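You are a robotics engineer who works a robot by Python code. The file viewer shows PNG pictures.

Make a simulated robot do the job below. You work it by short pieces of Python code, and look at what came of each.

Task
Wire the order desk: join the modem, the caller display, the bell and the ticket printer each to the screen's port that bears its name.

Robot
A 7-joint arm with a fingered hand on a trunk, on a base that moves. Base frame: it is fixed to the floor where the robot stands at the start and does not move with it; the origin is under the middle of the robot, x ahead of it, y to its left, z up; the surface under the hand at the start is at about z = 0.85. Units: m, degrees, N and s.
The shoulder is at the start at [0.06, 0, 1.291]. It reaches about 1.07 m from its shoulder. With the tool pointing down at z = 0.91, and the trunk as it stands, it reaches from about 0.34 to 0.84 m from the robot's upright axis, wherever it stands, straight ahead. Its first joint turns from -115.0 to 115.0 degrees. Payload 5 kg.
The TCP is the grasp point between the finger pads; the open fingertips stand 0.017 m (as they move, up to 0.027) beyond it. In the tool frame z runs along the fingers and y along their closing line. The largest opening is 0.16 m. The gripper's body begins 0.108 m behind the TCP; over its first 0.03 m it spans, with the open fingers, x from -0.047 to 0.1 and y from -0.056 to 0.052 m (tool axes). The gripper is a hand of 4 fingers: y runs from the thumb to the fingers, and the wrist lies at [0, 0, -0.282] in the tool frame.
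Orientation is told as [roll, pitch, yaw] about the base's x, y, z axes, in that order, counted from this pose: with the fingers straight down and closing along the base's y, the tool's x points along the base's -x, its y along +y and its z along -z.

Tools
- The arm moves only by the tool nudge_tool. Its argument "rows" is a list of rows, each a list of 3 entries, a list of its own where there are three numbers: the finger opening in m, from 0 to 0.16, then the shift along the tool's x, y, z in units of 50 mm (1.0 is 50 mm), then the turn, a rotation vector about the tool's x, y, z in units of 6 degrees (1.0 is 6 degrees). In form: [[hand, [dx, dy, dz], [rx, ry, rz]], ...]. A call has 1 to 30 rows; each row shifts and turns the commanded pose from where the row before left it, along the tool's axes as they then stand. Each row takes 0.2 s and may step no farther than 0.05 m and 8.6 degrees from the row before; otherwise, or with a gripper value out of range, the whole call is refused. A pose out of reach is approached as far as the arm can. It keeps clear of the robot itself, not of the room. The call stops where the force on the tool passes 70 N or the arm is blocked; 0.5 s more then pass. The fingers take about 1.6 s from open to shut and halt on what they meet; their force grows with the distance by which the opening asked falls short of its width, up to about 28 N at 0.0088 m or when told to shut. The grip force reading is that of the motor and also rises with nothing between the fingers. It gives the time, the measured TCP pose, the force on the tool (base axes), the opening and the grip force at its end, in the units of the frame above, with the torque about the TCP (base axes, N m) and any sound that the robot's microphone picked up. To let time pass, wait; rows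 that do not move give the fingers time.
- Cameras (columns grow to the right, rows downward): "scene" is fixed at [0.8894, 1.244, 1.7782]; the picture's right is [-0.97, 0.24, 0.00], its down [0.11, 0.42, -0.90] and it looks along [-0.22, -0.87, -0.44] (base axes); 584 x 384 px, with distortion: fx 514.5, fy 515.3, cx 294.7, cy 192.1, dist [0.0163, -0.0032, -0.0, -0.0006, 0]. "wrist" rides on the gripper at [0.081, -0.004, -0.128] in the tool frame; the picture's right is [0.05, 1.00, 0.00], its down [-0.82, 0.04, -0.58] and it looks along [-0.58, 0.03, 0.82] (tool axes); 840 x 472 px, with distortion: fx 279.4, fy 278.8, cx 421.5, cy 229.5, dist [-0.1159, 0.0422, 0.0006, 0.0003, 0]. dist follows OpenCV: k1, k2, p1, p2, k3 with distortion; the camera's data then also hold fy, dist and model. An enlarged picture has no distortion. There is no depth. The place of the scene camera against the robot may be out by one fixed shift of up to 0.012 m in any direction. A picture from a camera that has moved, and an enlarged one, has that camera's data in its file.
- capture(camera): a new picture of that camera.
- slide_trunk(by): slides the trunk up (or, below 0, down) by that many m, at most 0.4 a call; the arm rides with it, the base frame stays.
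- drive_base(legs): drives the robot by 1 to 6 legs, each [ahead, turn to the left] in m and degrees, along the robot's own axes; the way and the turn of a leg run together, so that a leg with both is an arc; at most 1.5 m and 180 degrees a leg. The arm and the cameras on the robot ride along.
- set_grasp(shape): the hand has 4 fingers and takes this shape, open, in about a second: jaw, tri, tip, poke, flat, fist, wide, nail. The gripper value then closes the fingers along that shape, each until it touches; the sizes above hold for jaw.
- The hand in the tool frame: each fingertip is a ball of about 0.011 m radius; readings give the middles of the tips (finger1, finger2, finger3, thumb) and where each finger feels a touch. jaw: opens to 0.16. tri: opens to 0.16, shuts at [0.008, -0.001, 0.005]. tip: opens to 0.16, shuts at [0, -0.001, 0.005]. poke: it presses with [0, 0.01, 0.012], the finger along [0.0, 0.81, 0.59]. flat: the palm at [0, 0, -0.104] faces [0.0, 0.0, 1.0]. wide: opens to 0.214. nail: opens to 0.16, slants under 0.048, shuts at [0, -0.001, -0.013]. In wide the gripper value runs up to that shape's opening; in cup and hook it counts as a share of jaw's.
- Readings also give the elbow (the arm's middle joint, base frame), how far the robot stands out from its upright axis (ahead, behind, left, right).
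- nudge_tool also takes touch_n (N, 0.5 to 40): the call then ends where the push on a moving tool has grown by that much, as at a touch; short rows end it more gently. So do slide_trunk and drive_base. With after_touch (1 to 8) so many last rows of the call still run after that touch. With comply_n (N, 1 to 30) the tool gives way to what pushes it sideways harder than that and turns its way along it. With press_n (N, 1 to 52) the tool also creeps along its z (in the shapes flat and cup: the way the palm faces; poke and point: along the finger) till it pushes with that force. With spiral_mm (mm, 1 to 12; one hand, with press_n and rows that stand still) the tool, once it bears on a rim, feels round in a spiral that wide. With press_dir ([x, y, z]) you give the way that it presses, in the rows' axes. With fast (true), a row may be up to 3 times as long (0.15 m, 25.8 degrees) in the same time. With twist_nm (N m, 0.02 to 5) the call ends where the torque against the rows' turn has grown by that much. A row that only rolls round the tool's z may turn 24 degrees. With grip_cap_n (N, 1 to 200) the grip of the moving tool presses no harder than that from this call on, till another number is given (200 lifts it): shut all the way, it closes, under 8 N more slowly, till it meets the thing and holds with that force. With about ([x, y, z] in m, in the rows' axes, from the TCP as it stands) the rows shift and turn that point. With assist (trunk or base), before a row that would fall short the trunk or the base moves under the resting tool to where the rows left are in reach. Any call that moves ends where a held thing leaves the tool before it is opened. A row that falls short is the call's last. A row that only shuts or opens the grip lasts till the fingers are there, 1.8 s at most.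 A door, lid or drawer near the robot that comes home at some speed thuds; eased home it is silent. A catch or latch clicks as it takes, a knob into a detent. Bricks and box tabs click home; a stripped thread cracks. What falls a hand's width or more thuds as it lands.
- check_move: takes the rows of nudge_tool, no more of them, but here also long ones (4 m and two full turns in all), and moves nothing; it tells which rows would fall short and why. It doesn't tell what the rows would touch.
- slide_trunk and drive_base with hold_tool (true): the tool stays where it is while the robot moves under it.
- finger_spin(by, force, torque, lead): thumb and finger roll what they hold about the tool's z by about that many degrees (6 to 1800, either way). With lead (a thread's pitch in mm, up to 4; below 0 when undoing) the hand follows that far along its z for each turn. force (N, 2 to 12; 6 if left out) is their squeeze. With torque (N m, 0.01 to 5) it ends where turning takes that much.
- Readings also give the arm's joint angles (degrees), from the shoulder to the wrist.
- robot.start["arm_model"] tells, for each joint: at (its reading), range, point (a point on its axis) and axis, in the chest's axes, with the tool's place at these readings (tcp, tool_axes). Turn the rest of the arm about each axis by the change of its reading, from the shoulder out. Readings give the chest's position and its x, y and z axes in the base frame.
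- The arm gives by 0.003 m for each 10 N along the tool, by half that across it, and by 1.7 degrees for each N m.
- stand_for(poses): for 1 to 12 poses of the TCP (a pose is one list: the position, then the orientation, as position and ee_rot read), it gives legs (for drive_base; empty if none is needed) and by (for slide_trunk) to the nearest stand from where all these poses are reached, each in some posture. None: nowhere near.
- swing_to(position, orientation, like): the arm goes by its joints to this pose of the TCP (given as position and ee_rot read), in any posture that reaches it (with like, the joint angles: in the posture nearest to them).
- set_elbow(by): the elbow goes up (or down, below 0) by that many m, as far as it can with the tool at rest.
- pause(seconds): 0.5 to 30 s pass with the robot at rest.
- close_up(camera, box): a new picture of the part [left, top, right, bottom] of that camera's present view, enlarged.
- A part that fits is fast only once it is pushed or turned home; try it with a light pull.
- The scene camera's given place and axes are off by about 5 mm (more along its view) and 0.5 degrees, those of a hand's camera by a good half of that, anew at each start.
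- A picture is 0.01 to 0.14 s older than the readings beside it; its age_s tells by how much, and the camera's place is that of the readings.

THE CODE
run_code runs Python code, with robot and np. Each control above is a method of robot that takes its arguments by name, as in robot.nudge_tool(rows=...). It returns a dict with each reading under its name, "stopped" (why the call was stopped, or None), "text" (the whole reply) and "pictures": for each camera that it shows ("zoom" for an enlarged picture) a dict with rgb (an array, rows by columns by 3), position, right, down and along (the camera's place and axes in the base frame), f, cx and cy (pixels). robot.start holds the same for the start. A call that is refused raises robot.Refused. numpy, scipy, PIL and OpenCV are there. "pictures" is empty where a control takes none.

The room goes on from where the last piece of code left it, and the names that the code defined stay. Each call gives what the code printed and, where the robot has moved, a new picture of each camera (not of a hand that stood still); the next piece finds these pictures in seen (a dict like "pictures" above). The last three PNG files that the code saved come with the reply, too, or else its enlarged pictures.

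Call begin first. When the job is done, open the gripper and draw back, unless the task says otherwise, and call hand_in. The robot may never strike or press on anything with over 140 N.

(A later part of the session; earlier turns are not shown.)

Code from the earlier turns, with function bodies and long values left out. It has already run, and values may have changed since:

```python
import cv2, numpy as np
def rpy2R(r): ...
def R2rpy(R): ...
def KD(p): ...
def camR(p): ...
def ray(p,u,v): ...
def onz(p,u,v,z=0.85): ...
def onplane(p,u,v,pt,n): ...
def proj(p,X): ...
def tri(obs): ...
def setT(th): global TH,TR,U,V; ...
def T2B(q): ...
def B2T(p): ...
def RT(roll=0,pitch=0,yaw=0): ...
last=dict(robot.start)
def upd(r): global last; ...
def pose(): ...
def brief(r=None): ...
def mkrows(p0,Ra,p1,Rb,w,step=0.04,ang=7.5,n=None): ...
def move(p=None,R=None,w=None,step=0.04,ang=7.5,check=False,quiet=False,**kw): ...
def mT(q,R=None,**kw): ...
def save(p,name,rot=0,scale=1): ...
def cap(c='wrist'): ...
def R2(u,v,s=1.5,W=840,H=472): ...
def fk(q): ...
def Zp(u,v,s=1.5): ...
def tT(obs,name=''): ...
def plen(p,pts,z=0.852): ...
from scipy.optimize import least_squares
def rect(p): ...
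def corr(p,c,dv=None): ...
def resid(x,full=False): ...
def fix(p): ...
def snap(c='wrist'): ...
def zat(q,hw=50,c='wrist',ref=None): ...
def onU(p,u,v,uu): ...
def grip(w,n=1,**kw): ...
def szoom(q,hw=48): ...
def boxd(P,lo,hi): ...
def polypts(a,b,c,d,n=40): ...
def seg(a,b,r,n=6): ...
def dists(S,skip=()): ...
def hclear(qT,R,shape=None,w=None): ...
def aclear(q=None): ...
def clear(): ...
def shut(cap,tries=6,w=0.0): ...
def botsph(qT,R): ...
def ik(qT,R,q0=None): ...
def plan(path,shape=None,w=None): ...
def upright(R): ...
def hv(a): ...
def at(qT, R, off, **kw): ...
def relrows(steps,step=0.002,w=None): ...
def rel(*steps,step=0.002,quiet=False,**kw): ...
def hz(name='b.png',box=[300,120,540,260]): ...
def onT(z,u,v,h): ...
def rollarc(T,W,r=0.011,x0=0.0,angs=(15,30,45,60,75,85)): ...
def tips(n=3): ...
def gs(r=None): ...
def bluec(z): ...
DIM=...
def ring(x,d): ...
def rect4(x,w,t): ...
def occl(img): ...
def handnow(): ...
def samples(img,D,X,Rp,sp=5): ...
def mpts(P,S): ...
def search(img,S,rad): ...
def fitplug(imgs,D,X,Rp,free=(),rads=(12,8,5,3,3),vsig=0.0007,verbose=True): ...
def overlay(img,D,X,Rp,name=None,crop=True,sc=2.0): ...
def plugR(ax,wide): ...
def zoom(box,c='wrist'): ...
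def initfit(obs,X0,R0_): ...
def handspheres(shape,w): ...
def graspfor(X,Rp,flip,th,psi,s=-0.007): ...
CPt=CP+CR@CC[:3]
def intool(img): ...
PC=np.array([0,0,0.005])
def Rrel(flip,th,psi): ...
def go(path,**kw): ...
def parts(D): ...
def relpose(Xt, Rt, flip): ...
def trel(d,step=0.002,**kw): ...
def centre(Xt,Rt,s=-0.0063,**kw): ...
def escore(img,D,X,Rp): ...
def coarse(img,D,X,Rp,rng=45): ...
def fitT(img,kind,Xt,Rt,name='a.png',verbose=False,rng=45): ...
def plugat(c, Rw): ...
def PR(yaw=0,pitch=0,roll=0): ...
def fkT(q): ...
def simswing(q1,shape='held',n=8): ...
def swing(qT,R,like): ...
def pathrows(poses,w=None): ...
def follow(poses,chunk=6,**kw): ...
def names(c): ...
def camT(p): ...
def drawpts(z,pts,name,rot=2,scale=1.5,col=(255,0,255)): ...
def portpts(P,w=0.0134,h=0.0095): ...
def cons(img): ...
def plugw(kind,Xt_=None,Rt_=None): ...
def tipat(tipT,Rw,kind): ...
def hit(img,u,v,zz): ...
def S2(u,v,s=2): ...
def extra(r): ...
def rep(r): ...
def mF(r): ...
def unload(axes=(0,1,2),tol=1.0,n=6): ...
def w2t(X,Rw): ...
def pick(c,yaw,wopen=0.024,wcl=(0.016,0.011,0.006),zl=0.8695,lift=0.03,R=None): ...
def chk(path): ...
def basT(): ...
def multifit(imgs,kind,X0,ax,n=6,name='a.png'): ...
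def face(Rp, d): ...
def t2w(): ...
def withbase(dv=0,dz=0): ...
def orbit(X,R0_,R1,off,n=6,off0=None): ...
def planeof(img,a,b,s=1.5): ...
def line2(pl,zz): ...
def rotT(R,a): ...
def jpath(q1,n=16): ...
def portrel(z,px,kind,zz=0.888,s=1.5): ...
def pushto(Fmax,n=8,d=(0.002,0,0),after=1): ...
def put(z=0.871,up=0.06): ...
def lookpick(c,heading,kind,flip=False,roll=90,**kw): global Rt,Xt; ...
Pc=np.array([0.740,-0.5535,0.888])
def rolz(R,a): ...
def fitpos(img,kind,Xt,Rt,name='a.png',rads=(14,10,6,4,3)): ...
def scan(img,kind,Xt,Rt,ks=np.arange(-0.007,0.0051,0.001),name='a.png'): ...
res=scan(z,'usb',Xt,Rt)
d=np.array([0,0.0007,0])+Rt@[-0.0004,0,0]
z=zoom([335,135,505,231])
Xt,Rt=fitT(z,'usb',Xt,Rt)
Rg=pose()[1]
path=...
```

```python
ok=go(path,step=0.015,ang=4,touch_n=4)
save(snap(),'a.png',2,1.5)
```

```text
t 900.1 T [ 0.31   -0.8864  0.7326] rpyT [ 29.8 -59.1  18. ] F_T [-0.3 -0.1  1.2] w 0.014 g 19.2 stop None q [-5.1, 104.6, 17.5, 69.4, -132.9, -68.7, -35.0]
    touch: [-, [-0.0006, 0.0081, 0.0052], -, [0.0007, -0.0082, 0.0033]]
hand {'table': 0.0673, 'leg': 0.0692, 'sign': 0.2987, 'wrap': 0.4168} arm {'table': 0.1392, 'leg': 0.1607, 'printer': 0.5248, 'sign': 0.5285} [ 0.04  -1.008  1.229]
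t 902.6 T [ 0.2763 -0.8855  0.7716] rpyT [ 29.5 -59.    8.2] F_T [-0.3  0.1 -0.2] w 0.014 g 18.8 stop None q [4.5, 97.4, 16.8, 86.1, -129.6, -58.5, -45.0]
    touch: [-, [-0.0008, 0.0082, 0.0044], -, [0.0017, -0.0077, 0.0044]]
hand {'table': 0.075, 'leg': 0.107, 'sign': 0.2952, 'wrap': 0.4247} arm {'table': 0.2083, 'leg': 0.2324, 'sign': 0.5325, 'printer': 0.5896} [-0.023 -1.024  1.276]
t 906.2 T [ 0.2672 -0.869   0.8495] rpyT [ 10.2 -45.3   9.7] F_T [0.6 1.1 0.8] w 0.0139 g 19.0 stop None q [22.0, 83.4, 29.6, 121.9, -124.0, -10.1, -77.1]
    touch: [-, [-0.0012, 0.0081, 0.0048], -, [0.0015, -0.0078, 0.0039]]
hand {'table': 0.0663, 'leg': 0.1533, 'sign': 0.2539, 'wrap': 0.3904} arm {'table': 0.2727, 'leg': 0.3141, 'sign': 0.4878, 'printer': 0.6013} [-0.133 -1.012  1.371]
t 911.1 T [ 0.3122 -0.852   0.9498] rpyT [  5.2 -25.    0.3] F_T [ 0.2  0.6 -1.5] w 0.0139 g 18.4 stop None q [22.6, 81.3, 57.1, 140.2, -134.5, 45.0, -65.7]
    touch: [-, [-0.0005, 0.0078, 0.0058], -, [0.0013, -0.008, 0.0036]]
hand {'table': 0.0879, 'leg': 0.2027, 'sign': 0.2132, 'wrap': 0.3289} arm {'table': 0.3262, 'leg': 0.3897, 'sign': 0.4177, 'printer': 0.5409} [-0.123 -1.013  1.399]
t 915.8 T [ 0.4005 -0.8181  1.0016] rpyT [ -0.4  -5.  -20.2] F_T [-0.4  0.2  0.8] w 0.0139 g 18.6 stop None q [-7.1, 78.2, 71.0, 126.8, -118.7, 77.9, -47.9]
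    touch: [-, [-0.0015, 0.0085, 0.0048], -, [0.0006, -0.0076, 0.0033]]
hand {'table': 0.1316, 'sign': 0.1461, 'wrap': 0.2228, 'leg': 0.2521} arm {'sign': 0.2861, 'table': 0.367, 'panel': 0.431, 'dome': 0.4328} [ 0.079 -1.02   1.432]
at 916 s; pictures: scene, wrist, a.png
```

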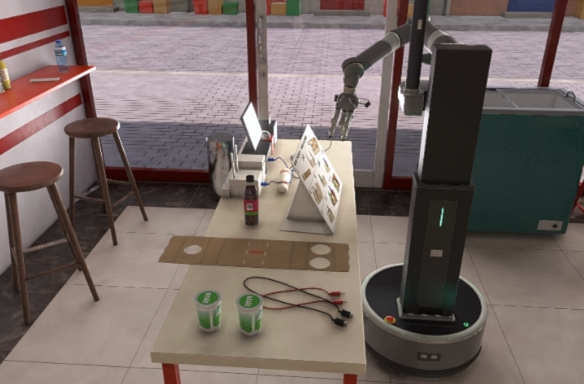

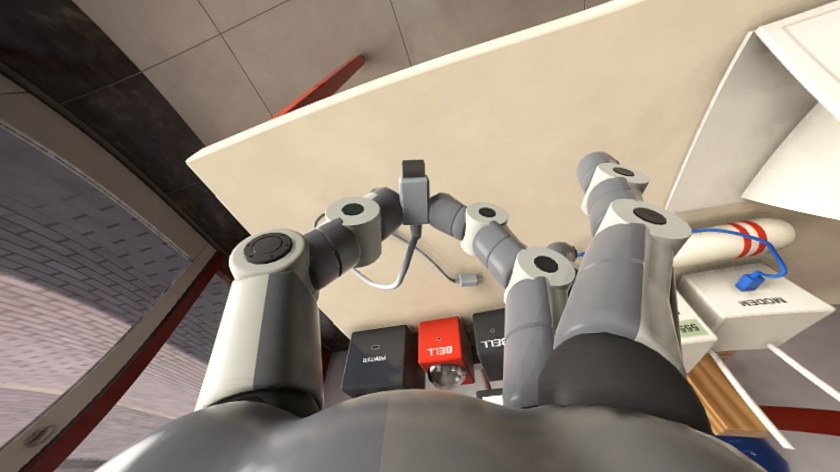

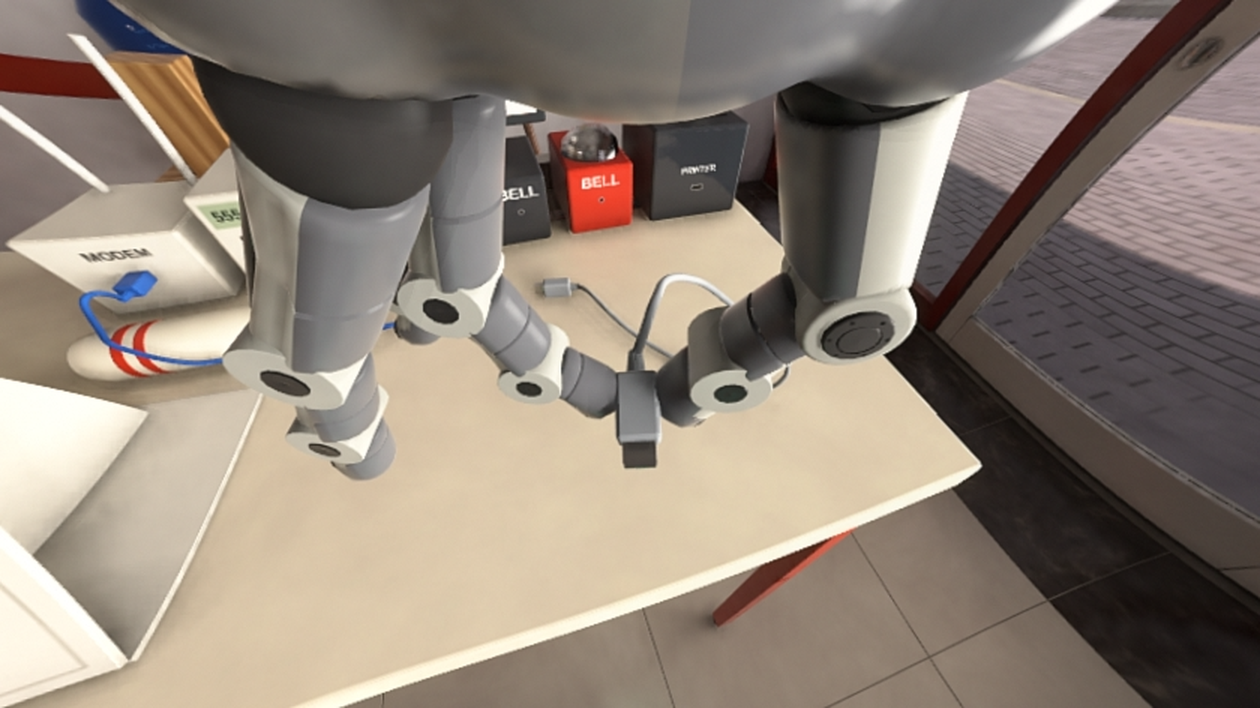

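```python
r=upd(robot.set_elbow(by=0.15));brief(r)
view=tipat(Pc+[-0.043,0,0.036],PR(-7.5,0,0),'usb')
path=[([0.47,-0.78,1.0],RT(0,0,-70)),([0.55,-0.75,1.0],RT(0,3,-120)),([0.63,-0.69,1.0],RT(0,5,-165)),([0.675,-0.61,0.97],RT(2,6,175)),view]
plan(path,'held',0.016)
```

```text
t 917.5 T [ 0.4002 -0.8183  1.0018] rpyT [ -0.4  -5.1 -20.2] F_T [0.7 0.4 0.8] w 0.0139 g 18.2 stop None q [-21.6, 53.3, 51.3, 126.9, -93.3, 44.6, -38.1]
    touch: [-, [-0.0001, 0.0082, 0.0054], -, [0.0009, -0.008, 0.0035]]
[ 0.47 -0.78  1.  ] err 0.0 [-33.  59.  52. 113. -82.  54.   1.] H {'table': 0.1305, 'sign': 0.1596, 'wrap': 0.1654, 'screen': 0.1747} A {'sign': 0.2277, 'panel': 0.3446, 'table': 0.3667, 'dome': 0.3718}
[ 0.55 -0.75  1.  ] err 0.0 [-42.  63.  50. 100. -75.  56.  45.] H {'sign': 0.1058, 'screen': 0.1065, 'table': 0.1303, 'dome': 0.1313} A {'sign': 0.2019, 'panel': 0.2799, 'dome': 0.3333, 'screen': 0.34}
[ 0.63 -0.69  1.  ] err 0.0 [-55.  65.  46.  88. -72.  56.  92.] H {'screen': 0.0803, 'sign': 0.0893, 'panel': 0.1008, 'wrap': 0.1046} A {'sign': 0.1599, 'panel': 0.226, 'caller': 0.3011, 'screen': 0.3121}
[ 0.675 -0.61   0.97 ] err 0.0 [-70.  70.  42.  77. -74.  58. 118.] H {'sign': 0.0509, 'screen': 0.0525, 'caller': 0.055, 'wrap': 0.0562} A {'sign': 0.1055, 'panel': 0.1756, 'caller': 0.2442, 'ant': 0.2568}
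[ 0.669 -0.549  0.929] err 0.0 [-79.  72.  37.  77. -80.  54. 140.] H {'wrap': 0.0158, 'sign': 0.038, 'caller': 0.0549, 'screen': 0.0562} A {'sign': 0.05, 'panel': 0.1885, 'caller': 0.2111, 'ant': 0.2205}
at 918 s; pictures: scene, wrist
```

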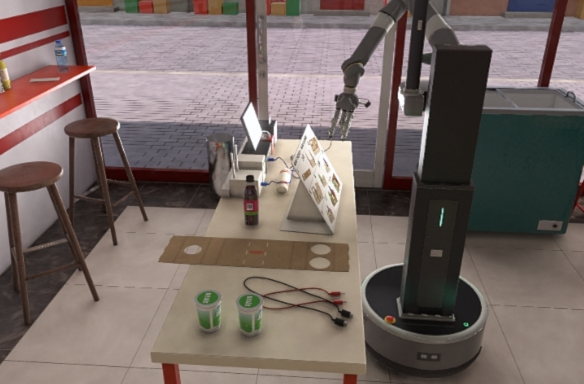

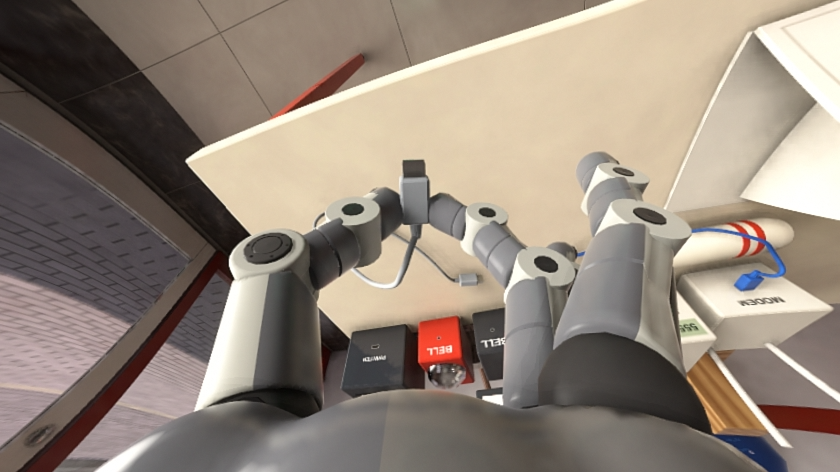

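```python
ok=go(path[:3],step=0.02,ang=6)
r=upd(robot.set_elbow(by=0.05));brief(r)
ok=ok and go(path[3:],step=0.012,ang=4,touch_n=4)
z=zoom([335,135,505,231]);Xt,Rt=fitT(z,'usb',Xt,Rt);relpose(Xt,Rt,True)
save(snap(),'c.png',2,1.5)
z=zat(Pc+[-0.004,0,0],hw=70);drawpts(cons(z),portpts(Pc,0.0135,0.0058),'b.png');plugw('usb');print(camT(z))
```

```text
t 919.8 T [ 0.4683 -0.7801  0.9989] rpyT [  0.1   0.2 -70.2] F_T [-0.4 -0.4  1.2] w 0.0139 g 18.4 stop None q [-32.2, 59.4, 52.1, 113.0, -83.1, 54.5, 1.2]
    touch: [-, [0.0003, 0.0077, 0.0048], -, [0.0004, -0.0081, 0.0046]]
hand {'table': 0.1293, 'sign': 0.1551, 'screen': 0.1589, 'wrap': 0.1598} arm {'sign': 0.229, 'panel': 0.3451, 'table': 0.3655, 'dome': 0.3713} [ 0.207 -0.924  1.54 ]
t 922.0 T [ 0.5514 -0.7494  0.9981] rpyT [   0.     3.2 -119.8] F_T [-0.1 -0.9  0.1] w 0.0139 g 18.6 stop None q [-41.2, 63.3, 50.9, 99.6, -76.4, 56.2, 44.8]
    touch: [-, [0.0002, 0.008, 0.0051], -, [0.0011, -0.0078, 0.0042]]
hand {'screen': 0.0985, 'sign': 0.1054, 'dome': 0.1099, 'panel': 0.1155} arm {'sign': 0.2026, 'panel': 0.2786, 'dome': 0.3319, 'screen': 0.3389} [ 0.255 -0.897  1.515]
t 924.0 T [ 0.63   -0.6896  1.001 ] rpyT [   0.2    4.7 -165.1] F_T [-0.6  0.3 -0.3] w 0.0139 g 18.3 stop None q [-54.5, 65.4, 47.5, 87.9, -74.0, 56.9, 92.2]
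    touch: [-, [-0.0009, 0.0081, 0.0051], -, [0.0007, -0.008, 0.0043]]
hand {'screen': 0.0813, 'sign': 0.0889, 'dome': 0.0945, 'panel': 0.1013} arm {'sign': 0.1609, 'panel': 0.2256, 'caller': 0.3016, 'screen': 0.3127} [ 0.31  -0.836  1.5  ]
t 925.2 T [ 0.6308 -0.6905  1.0005] rpyT [   0.1    4.8 -165. ] F_T [0.4 0.3 0.8] w 0.0139 g 18.9 stop None q [-66.2, 57.4, 28.4, 88.0, -48.0, 45.5, 82.9]
    touch: [-, [0.0005, 0.008, 0.0044], -, [0.0015, -0.0086, 0.0041]]
t 929.6 T [ 0.6733 -0.6104  0.9701] rpyT [  2.1   6.1 174.9] F_T [-0.5  0.3 -0.3] w 0.0139 g 18.8 stop None q [-81.8, 62.9, 20.5, 77.4, -45.6, 46.7, 108.8]
    touch: [-, [-0.0005, 0.0079, 0.0051], -, [0.0005, -0.0083, 0.0045]]
hand {'sign': 0.0494, 'screen': 0.0541, 'wrap': 0.0559, 'caller': 0.0568} arm {'sign': 0.1039, 'panel': 0.1765, 'caller': 0.244, 'ant': 0.2572} [ 0.358 -0.686  1.505]
t 933.0 T [ 0.6691 -0.5487  0.9281] rpyT [  4.4   9.9 167.3] F_T [ 0.9  0.8 -0.3] w 0.0139 g 19.4 stop None q [-93.6, 65.8, 13.1, 76.9, -46.0, 40.6, 129.4]
    touch: [-, [0.0, 0.0078, 0.0054], -, [0.0007, -0.0077, 0.0042]]
hand {'wrap': 0.0148, 'sign': 0.0393, 'caller': 0.0548, 'screen': 0.0556} arm {'sign': 0.0507, 'panel': 0.1876, 'caller': 0.2102, 'ant': 0.2189} [ 0.366 -0.616  1.486]
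score 0.81 pinch in plug mm [-6.3 -0.1 -1.2] theta 11.8 psi 3.3 roll -0.3
plug c [ 0.6762 -0.5503  0.9242] tip [ 0.6978 -0.5539  0.9234] ypr [-9.6  1.9 -0.5]
[ 0.7288 -0.552   1.0701]
at 933 s; pictures: scene, wrist, a.png, c.png, b.png
```

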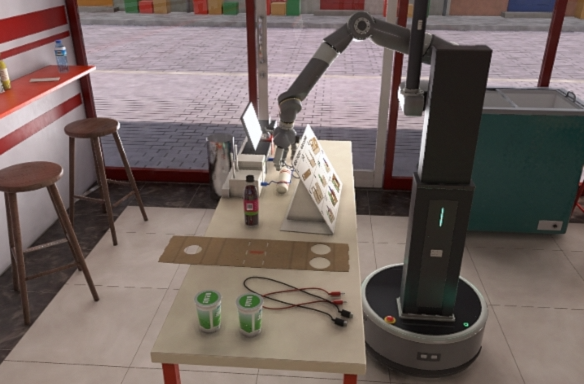

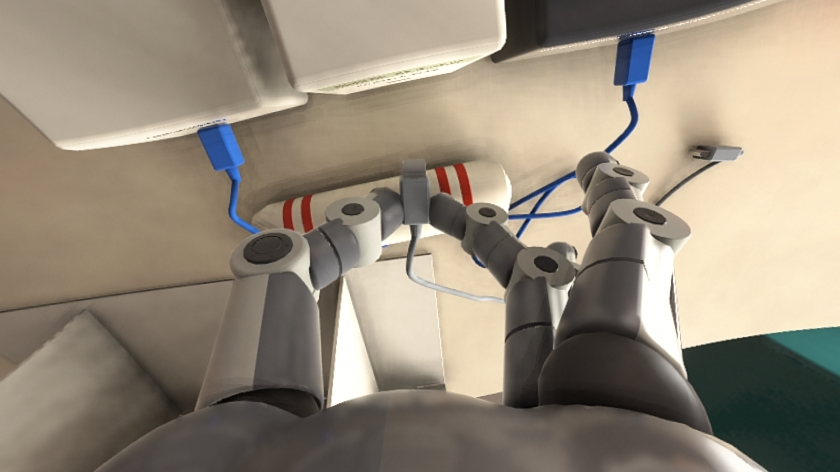

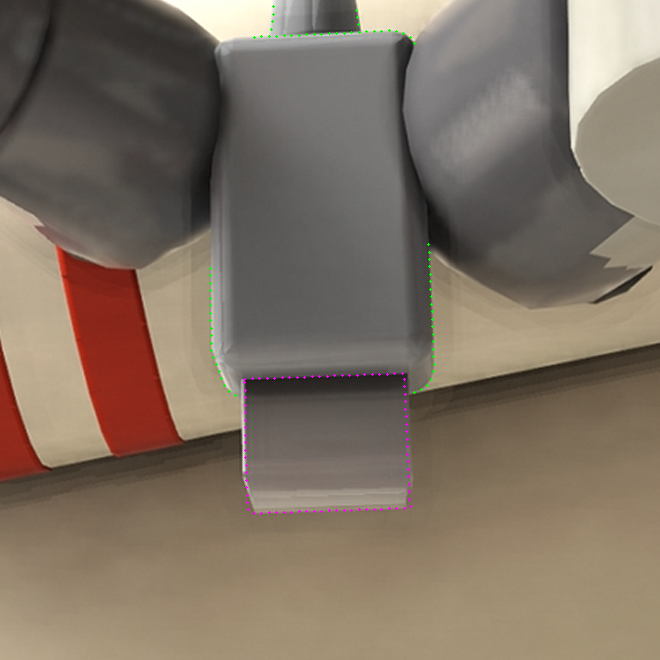

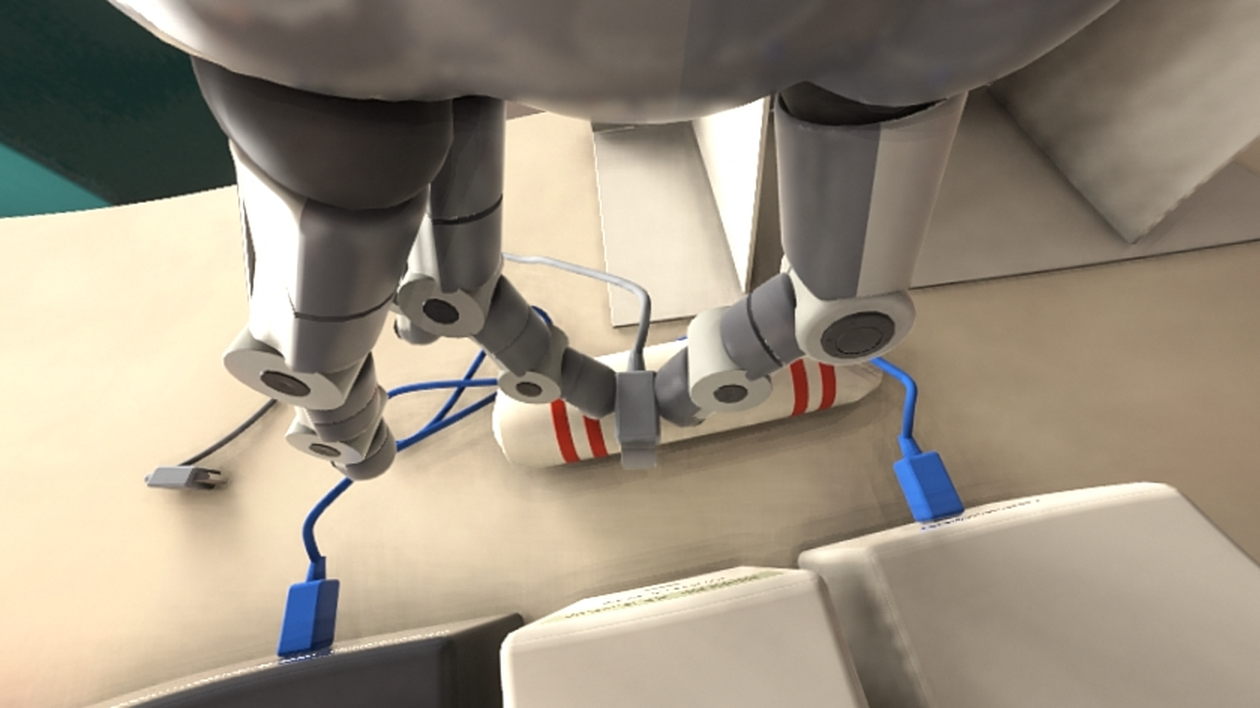

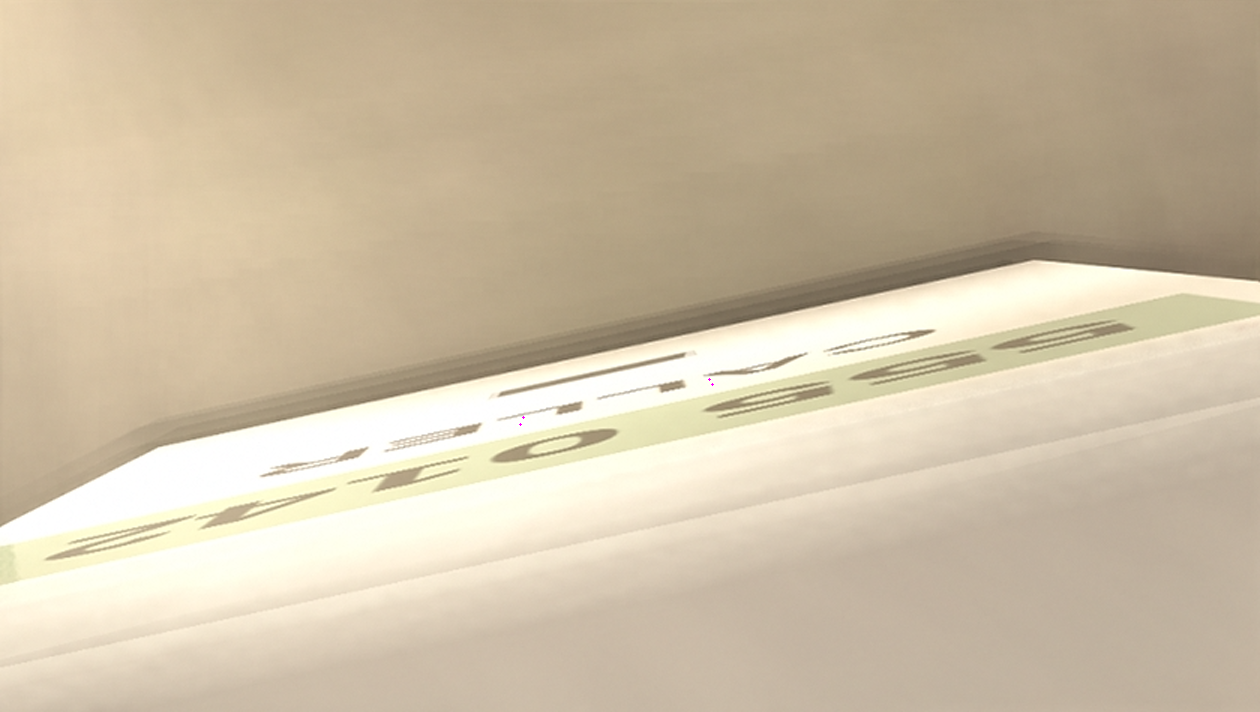

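```python
d=portrel(z,(593.5,375),'usb')
rel([0.012,d[1]-0.0004,0],[d[0]-0.012-0.008,0,d[2]*0.45],[0,0,d[2]*0.55],step=0.003,touch_n=3)
tip,_=plugw('usb')
zs=szoom(Pc+[-0.008,0,0],12);save(zs,'b.png',scale=2)
save(snap(),'a.png',2,1.5)
```

```text
plug c [ 0.6762 -0.5503  0.9242] tip [ 0.6978 -0.5539  0.9234] ypr [-9.6  1.9 -0.5]
port [ 0.7381 -0.5547  0.888 ] port-tip [ 40.3  -0.8 -35.4]
t 937.6 T [ 0.7014 -0.5507  0.8944] rpyT [  4.4   9.9 167.3] F_T [-0.3  0.3  0.3] w 0.0136 g 17.6 stop None q [-93.9, 73.9, 13.3, 65.2, -45.4, 44.1, 124.4]
    touch: [-, [0.0, 0.0095, 0.0052], -, [0.0015, -0.0081, 0.0039]]
plug c [ 0.7084 -0.5522  0.8905] tip [ 0.7301 -0.5558  0.8897] ypr [-9.6  1.9 -0.5]
at 938 s; pictures: scene, wrist, b.png, a.png
```

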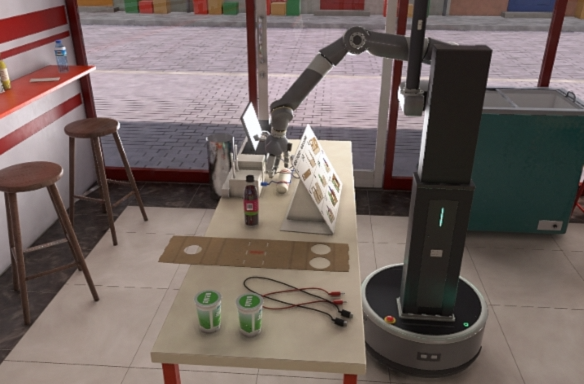

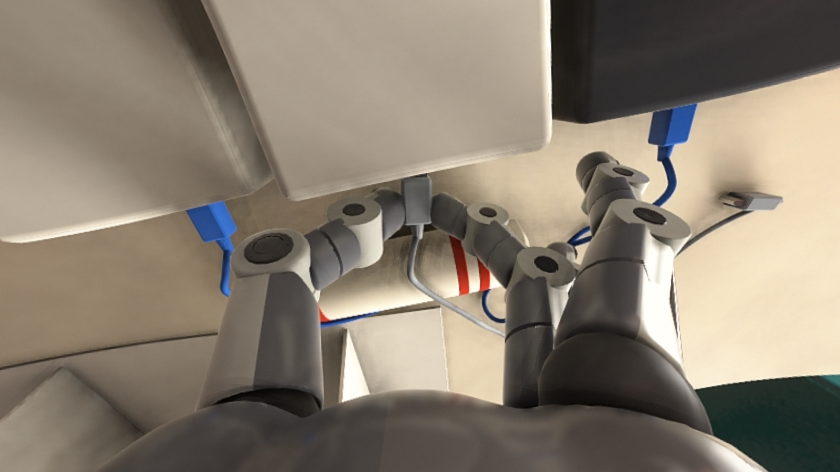

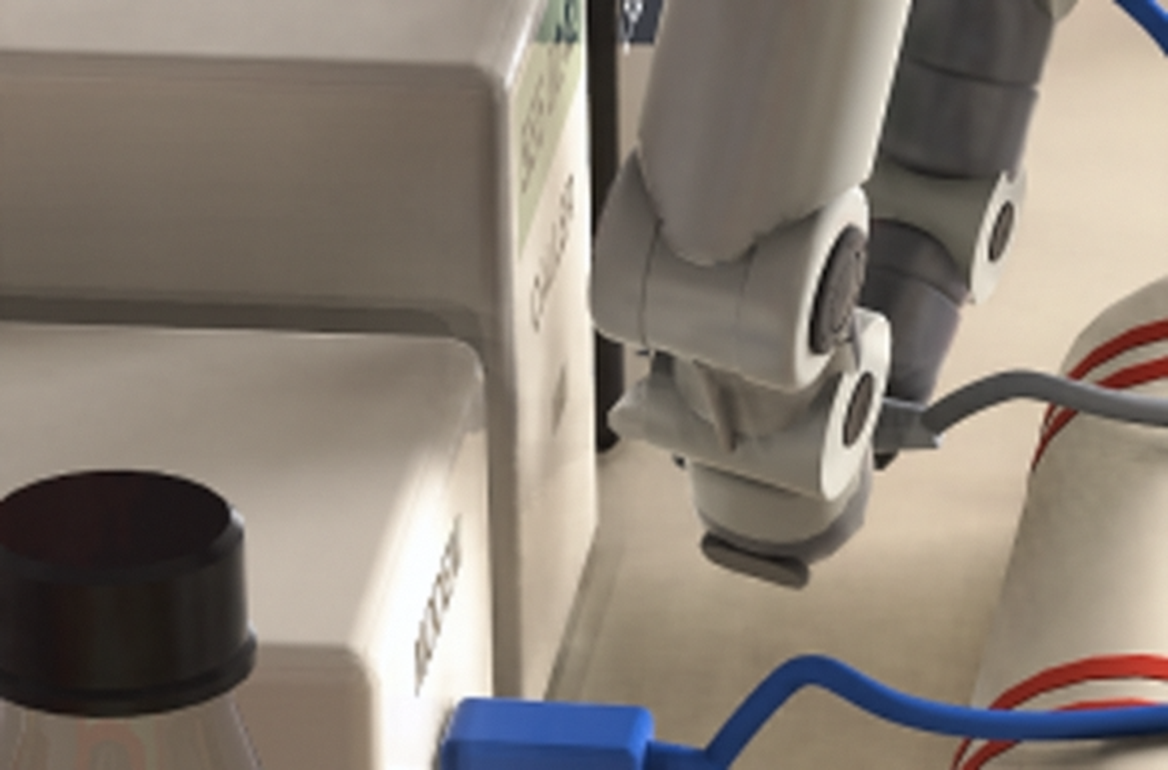

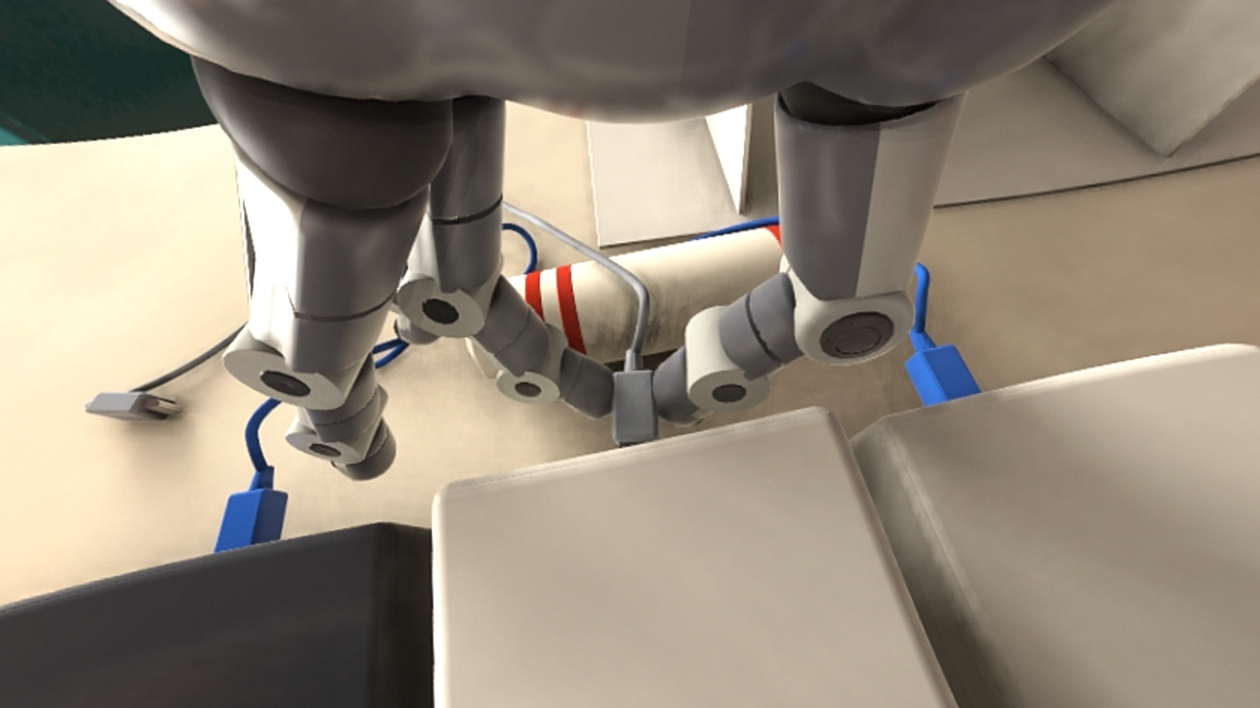

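```python
Xold,Rold=Xt.copy(),Rt.copy()
z=zoom([335,150,505,246]);save(z,'b.png',2,1.5)
Xt,Rt=fitT(z,'usb',Xt,Rt);relpose(Xt,Rt,True);tip2,_=plugw('usb');print(((tip2-tip)*1000).round(1),last['fingertips'])
```

```text
score 0.55 pinch in plug mm [-6.   0.8 -0.7] theta 14.0 psi 3.5 roll -1.0
plug c [ 0.7079 -0.553   0.8897] tip [ 0.7295 -0.5566  0.8881] ypr [-9.5  4.2  0.4]
[-0.6 -0.8 -1.6] [[0.0306, 0.0942, 0.0042], [-0.0001, 0.0165, 0.0059], [-0.0295, 0.0941, 0.0048], [-0.0002, -0.0174, 0.0028]]
at 938 s; pictures: b.png, a.png
```

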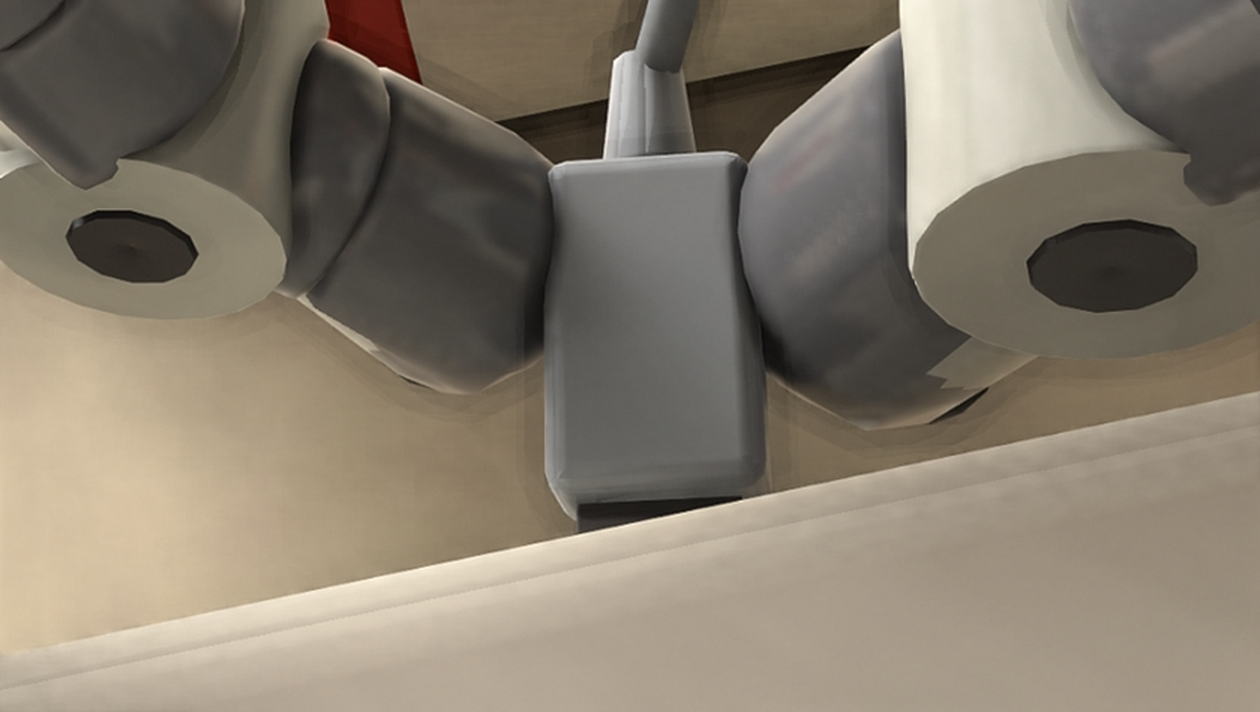

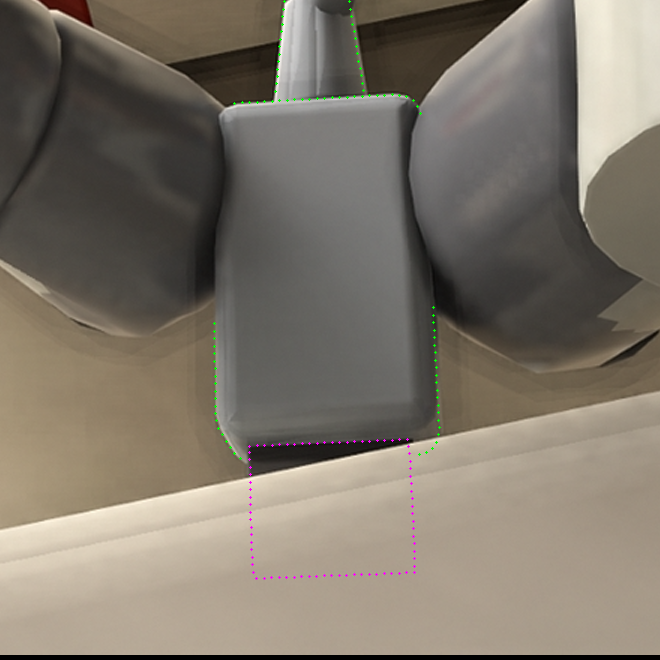

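```python
rel([0,0.0009,0],quiet=True)
r=rel([0.014,0,0],step=0.001,touch_n=4);rep(r)
zs=szoom(Pc+[-0.008,0,0],12);save(zs,'b.png',scale=2)
z=zoom([335,150,505,246]);save(z,'a.png',2,1.5);plugw('usb')
```

```text
t 941.1 T [ 0.712  -0.5496  0.8933] rpyT [  4.4  10.  167.3] F_T [-1.9 -0.3  1.2] w 0.0135 g 17.6 stop stopped in row 13: the force on the tool changed by as much as was asked; the commanded pose now lies on the row's line, as far along as the tool got q [-94.0, 75.4, 13.5, 61.9, -45.2, 46.0, 122.4]
    touch: [-, [-0.0001, 0.0097, 0.0047], -, [-0.0004, -0.0083, 0.0043]]
    f1 [0.0306, 0.0942, 0.0042] [-0.0295, 0.0941, 0.0048] tq [-0.   -0.03 -0.03] ["stopped in row 13: the force on the tool changed by as much as was asked; the commanded pose now lies on the row's line, as far along as the tool got"]
plug c [ 0.7185 -0.5519  0.8886] tip [ 0.7401 -0.5555  0.8871] ypr [-9.5  4.1  0.4]
at 941 s; pictures: scene, wrist, b.png, a.png
```

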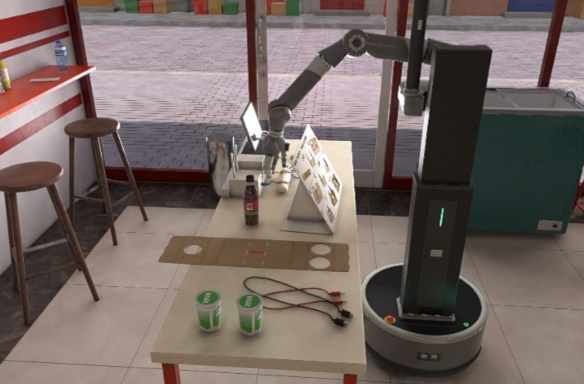

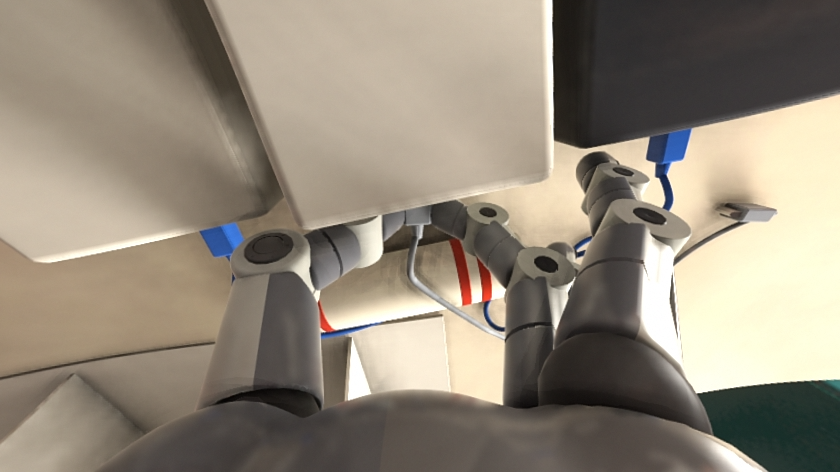

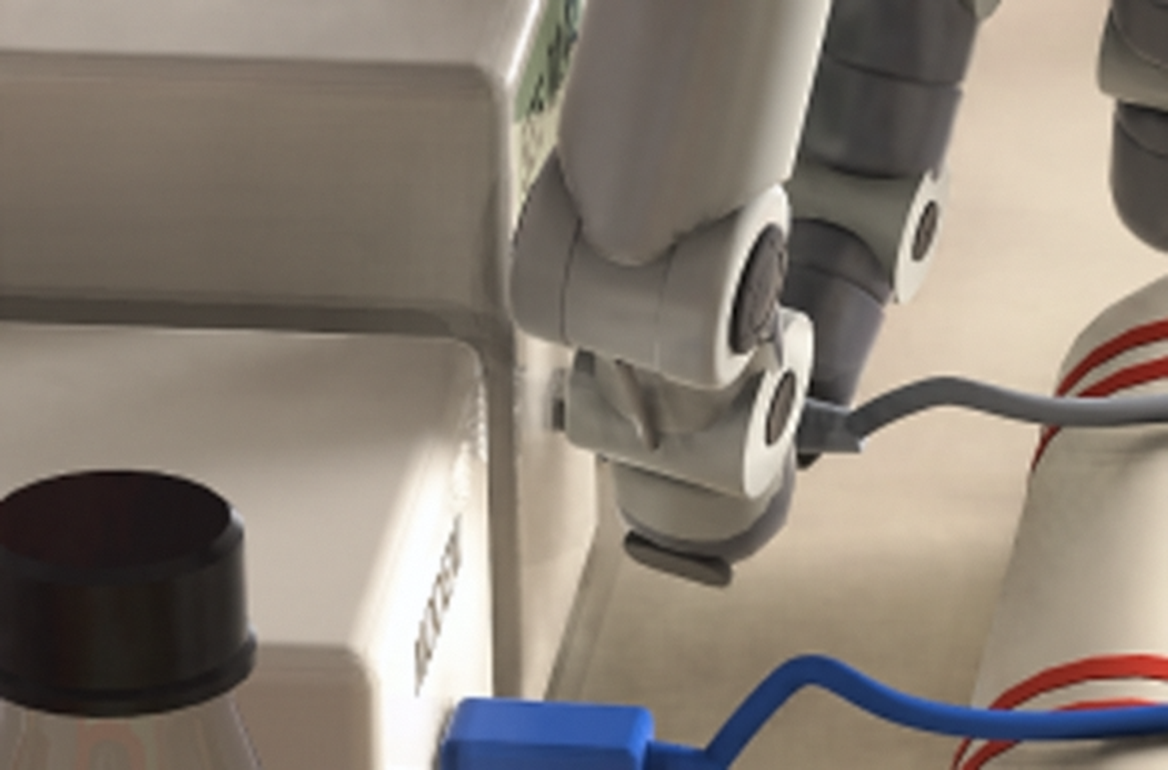

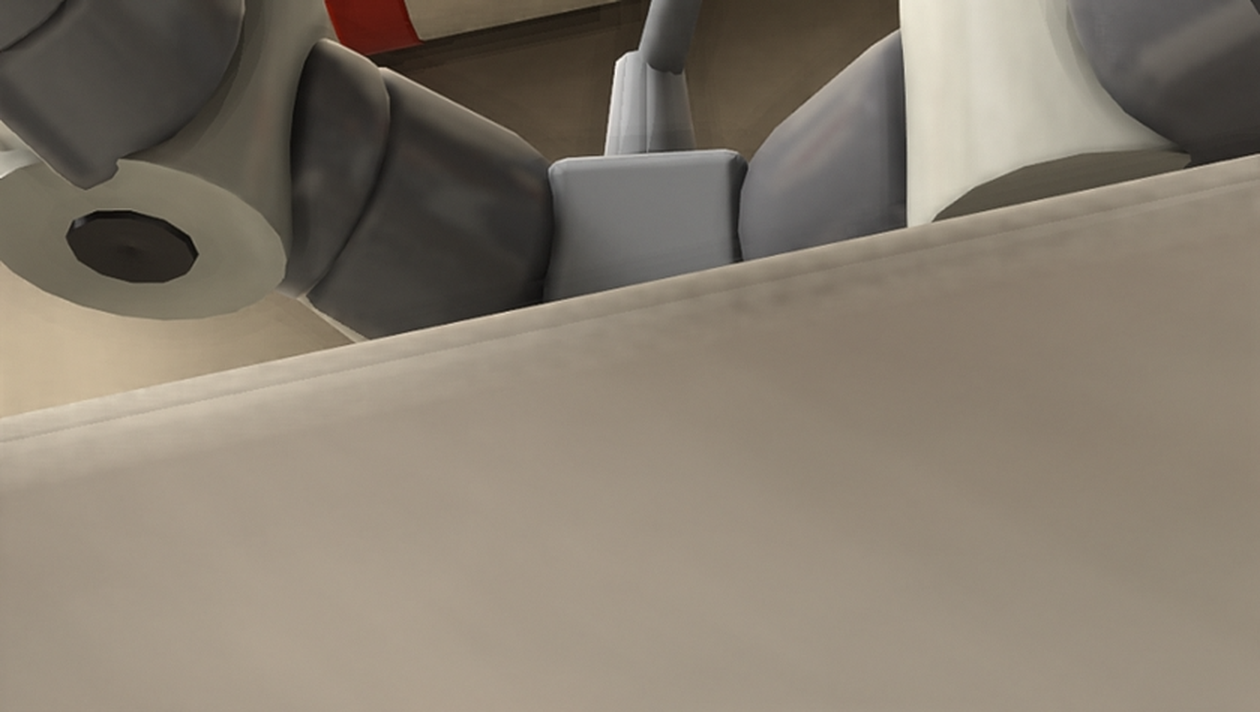

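```python
rel([0,0,0.0006],quiet=True)
r=grip(0.004,3);brief(r)
s=pushto(19,12,d=(0.002,-0.0001,0))
zs=szoom(Pc+[-0.008,0,0],12);save(zs,'b.png',scale=2)
z=zoom([335,170,505,266]);save(z,'a.png',2,1.5);print(last['touch'])
```

```text
t 942.3 T [ 0.7123 -0.5492  0.8939] rpyT [  4.4  10.  167.3] F_T [-1.9 -0.9  0.3] w 0.0133 g 27.7 stop None q [-94.0, 75.3, 13.6, 62.0, -45.2, 46.1, 122.4]
    touch: [-, [0.0004, 0.008, 0.0051], -, [-0.0006, -0.0084, 0.0036]]
u 0.7138 F [-5.   0.2  0.8] tq [ 0.   -0.01 -0.02] w 0.0133 ['-', 'T', '-', 'T'] []
u 0.7135 F [-7.1  0.2  1. ] tq [ 0.01 -0.02 -0.04] w 0.0133 ['-', 'T', '-', 'T'] []
u 0.7138 F [-7.6  0.7  0.5] tq [-0.02  0.   -0.01] w 0.0133 ['-', 'T', '-', 'T'] []
u 0.7151 F [-9.3  2.3  0.6] tq [ 0.01  0.04 -0.02] w 0.0134 ['-', 'T', '-', 'T'] []
u 0.7158 F [-12.5   1.9   0.9] tq [-0.    0.04  0.01] w 0.0134 ['-', 'T', '-', 'T'] []
u 0.7157 F [-15.6   1.2   1. ] tq [-0.03  0.03 -0.04] w 0.0134 ['-', 'T', '-', 'T'] []
u 0.7171 F [-18.2   0.6   1.7] tq [-0.05  0.02 -0.01] w 0.0133 ['-', 'T', '-', 'T'] []
u 0.7173 F [-20.9   1.7   2. ] tq [-0.06  0.06  0.01] w 0.0133 ['-', 'T', '-', 'T'] []
[None, [0.0, 0.0093, 0.0049], None, [-0.0001, -0.0067, 0.0044]]
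at 951 s; pictures: scene, wrist, b.png, a.png
```

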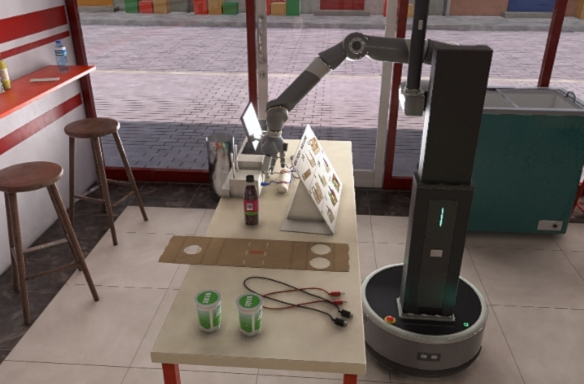

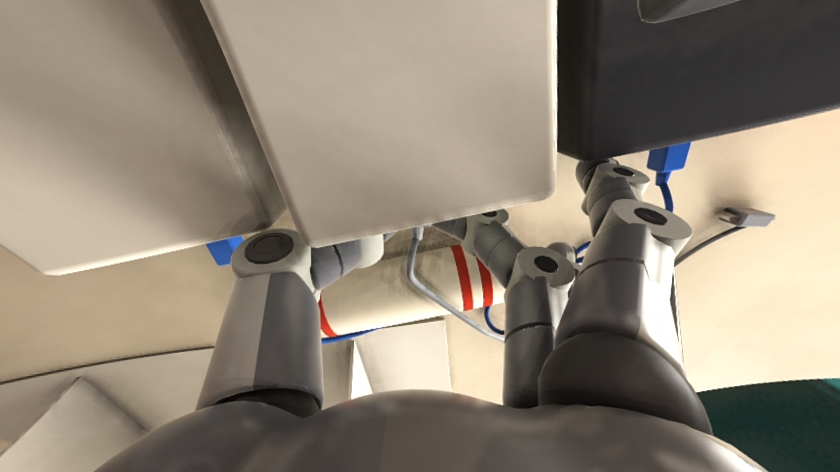

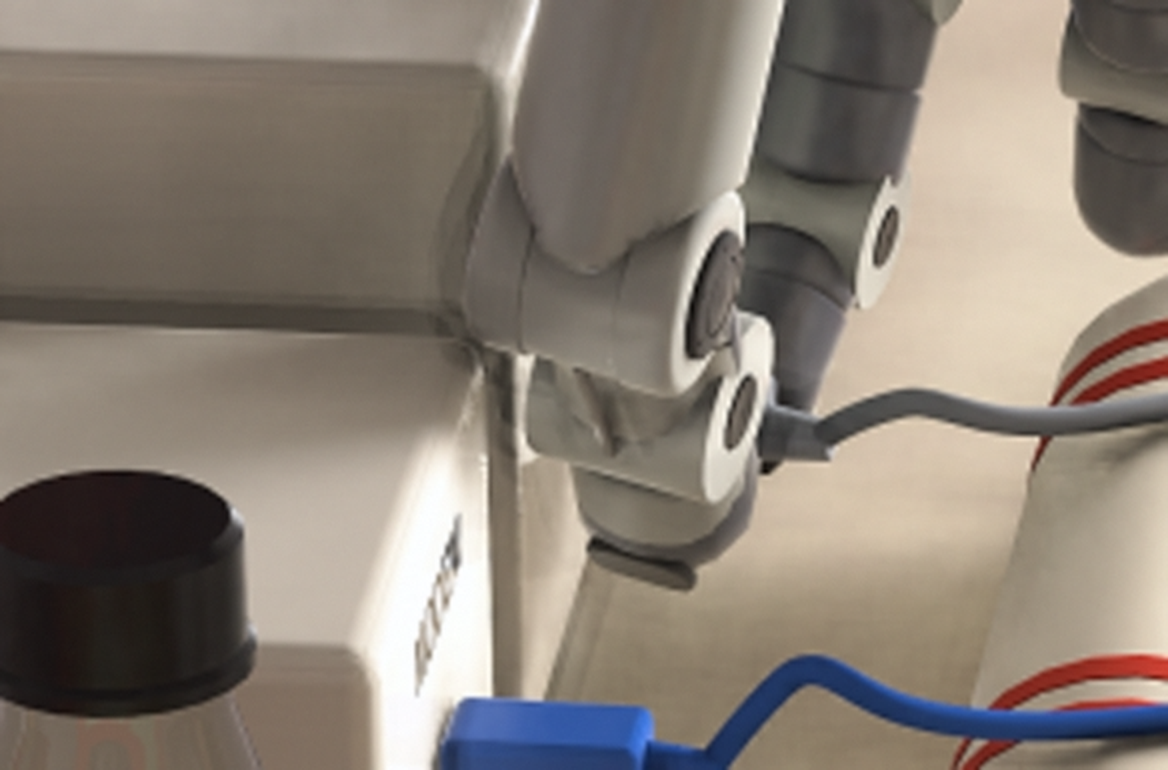

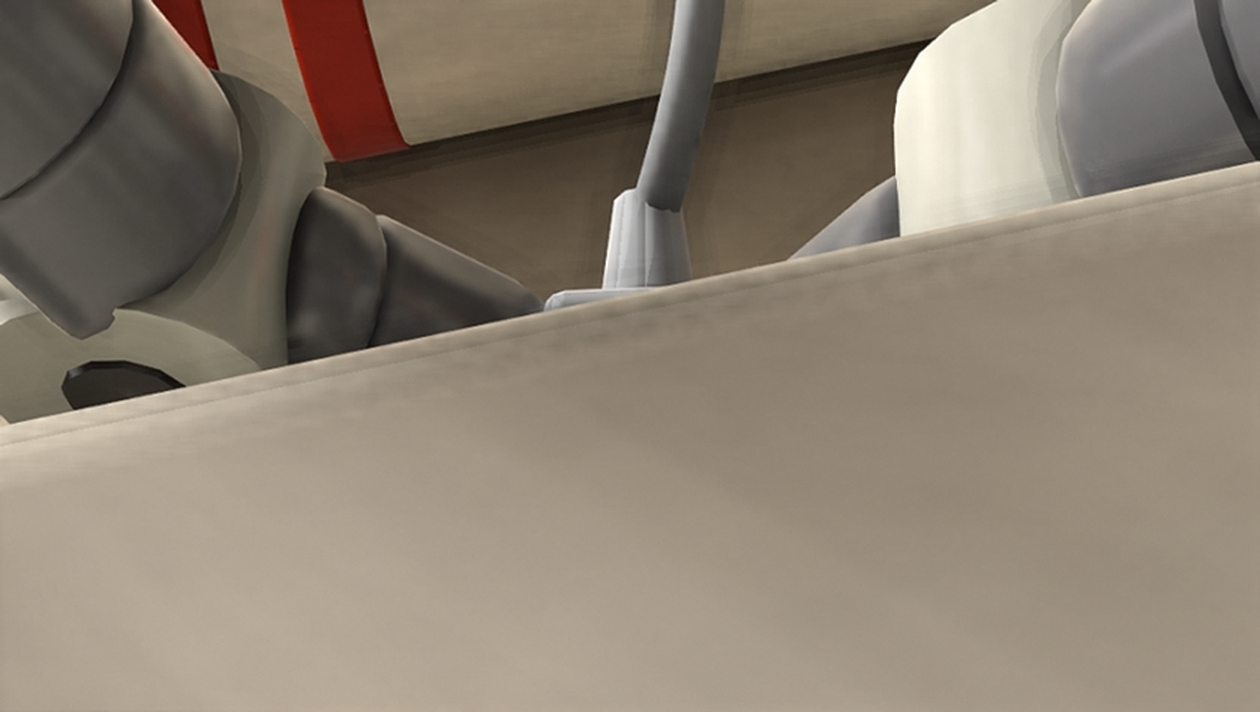

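```python
rel([-0.006,0,0],step=0.002,quiet=True)
unload(tol=1.5,n=5)
for w_ in(0.009,0.013,0.017,0.021,0.024): r=grip(w_,2)
brief(r)
save(szoom(Pc+[-0.008,0,0],16),'c.png',scale=2)
rel([-0.016,0,0],step=0.003)
gp=graspfor(T2B([0.738-0.002-0.013,-0.5535,0.887]),PR(0,0,0),True,14,2.5,s=-0.026)
plan([gp],'tip',0.024)
mT(*gp,step=0.004,ang=2,touch_n=3);clear()
zs=szoom(Pc+[-0.008,0,0],16);save(zs,'b.png',scale=2)
z=zoom([335,122,505,218]);save(z,'a.png',2,1.5)
```

```text
F [-10.9   2.    0. ]
F [-6.5  1.8 -0.6]
F [-4.1  1.6  0.2]
F [-1.9  1.5  0.2]
F [3.1 0.7 0. ]
t 962.8 T [ 0.7158 -0.5496  0.8947] rpyT [  4.3  10.  167.3] F_T [-0.2 -0.4  0.1] w 0.0245 g 0.1 stop None q [-94.1, 75.8, 13.4, 60.8, -44.8, 46.7, 121.6]
t 964.4 T [ 0.6992 -0.5477  0.8944] rpyT [  4.3  10.  167.3] F_T [-0.1 -0.1  1.2] w 0.0235 g 0.0 stop None q [-94.3, 73.5, 12.7, 66.0, -44.7, 43.5, 124.7]
[ 0.696 -0.553  0.892] err 0.0 [-93.  71.  13.  74. -48.  32. 124.] H {'wrap': 0.011, 'screen': 0.0114, 'table': 0.0201, 'caller': 0.024} A {'sign': 0.0242, 'panel': 0.1668, 'caller': 0.1727, 'ant': 0.1971}
t 966.1 T [ 0.6958 -0.5539  0.8917] rpyT [  3.5  14.1 177.5] F_T [-0.1 -1.3  0.6] w 0.0235 g 0.1 stop None q [-92.8, 70.6, 12.2, 74.0, -47.3, 31.6, 123.9]
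hand {'wrap': 0.011, 'screen': 0.0114, 'table': 0.0199, 'caller': 0.0243} arm {'sign': 0.0241, 'panel': 0.1666, 'caller': 0.1727, 'ant': 0.1973} [ 0.375 -0.622  1.454]
at 966 s; pictures: scene, wrist, c.png, b.png, a.png
```

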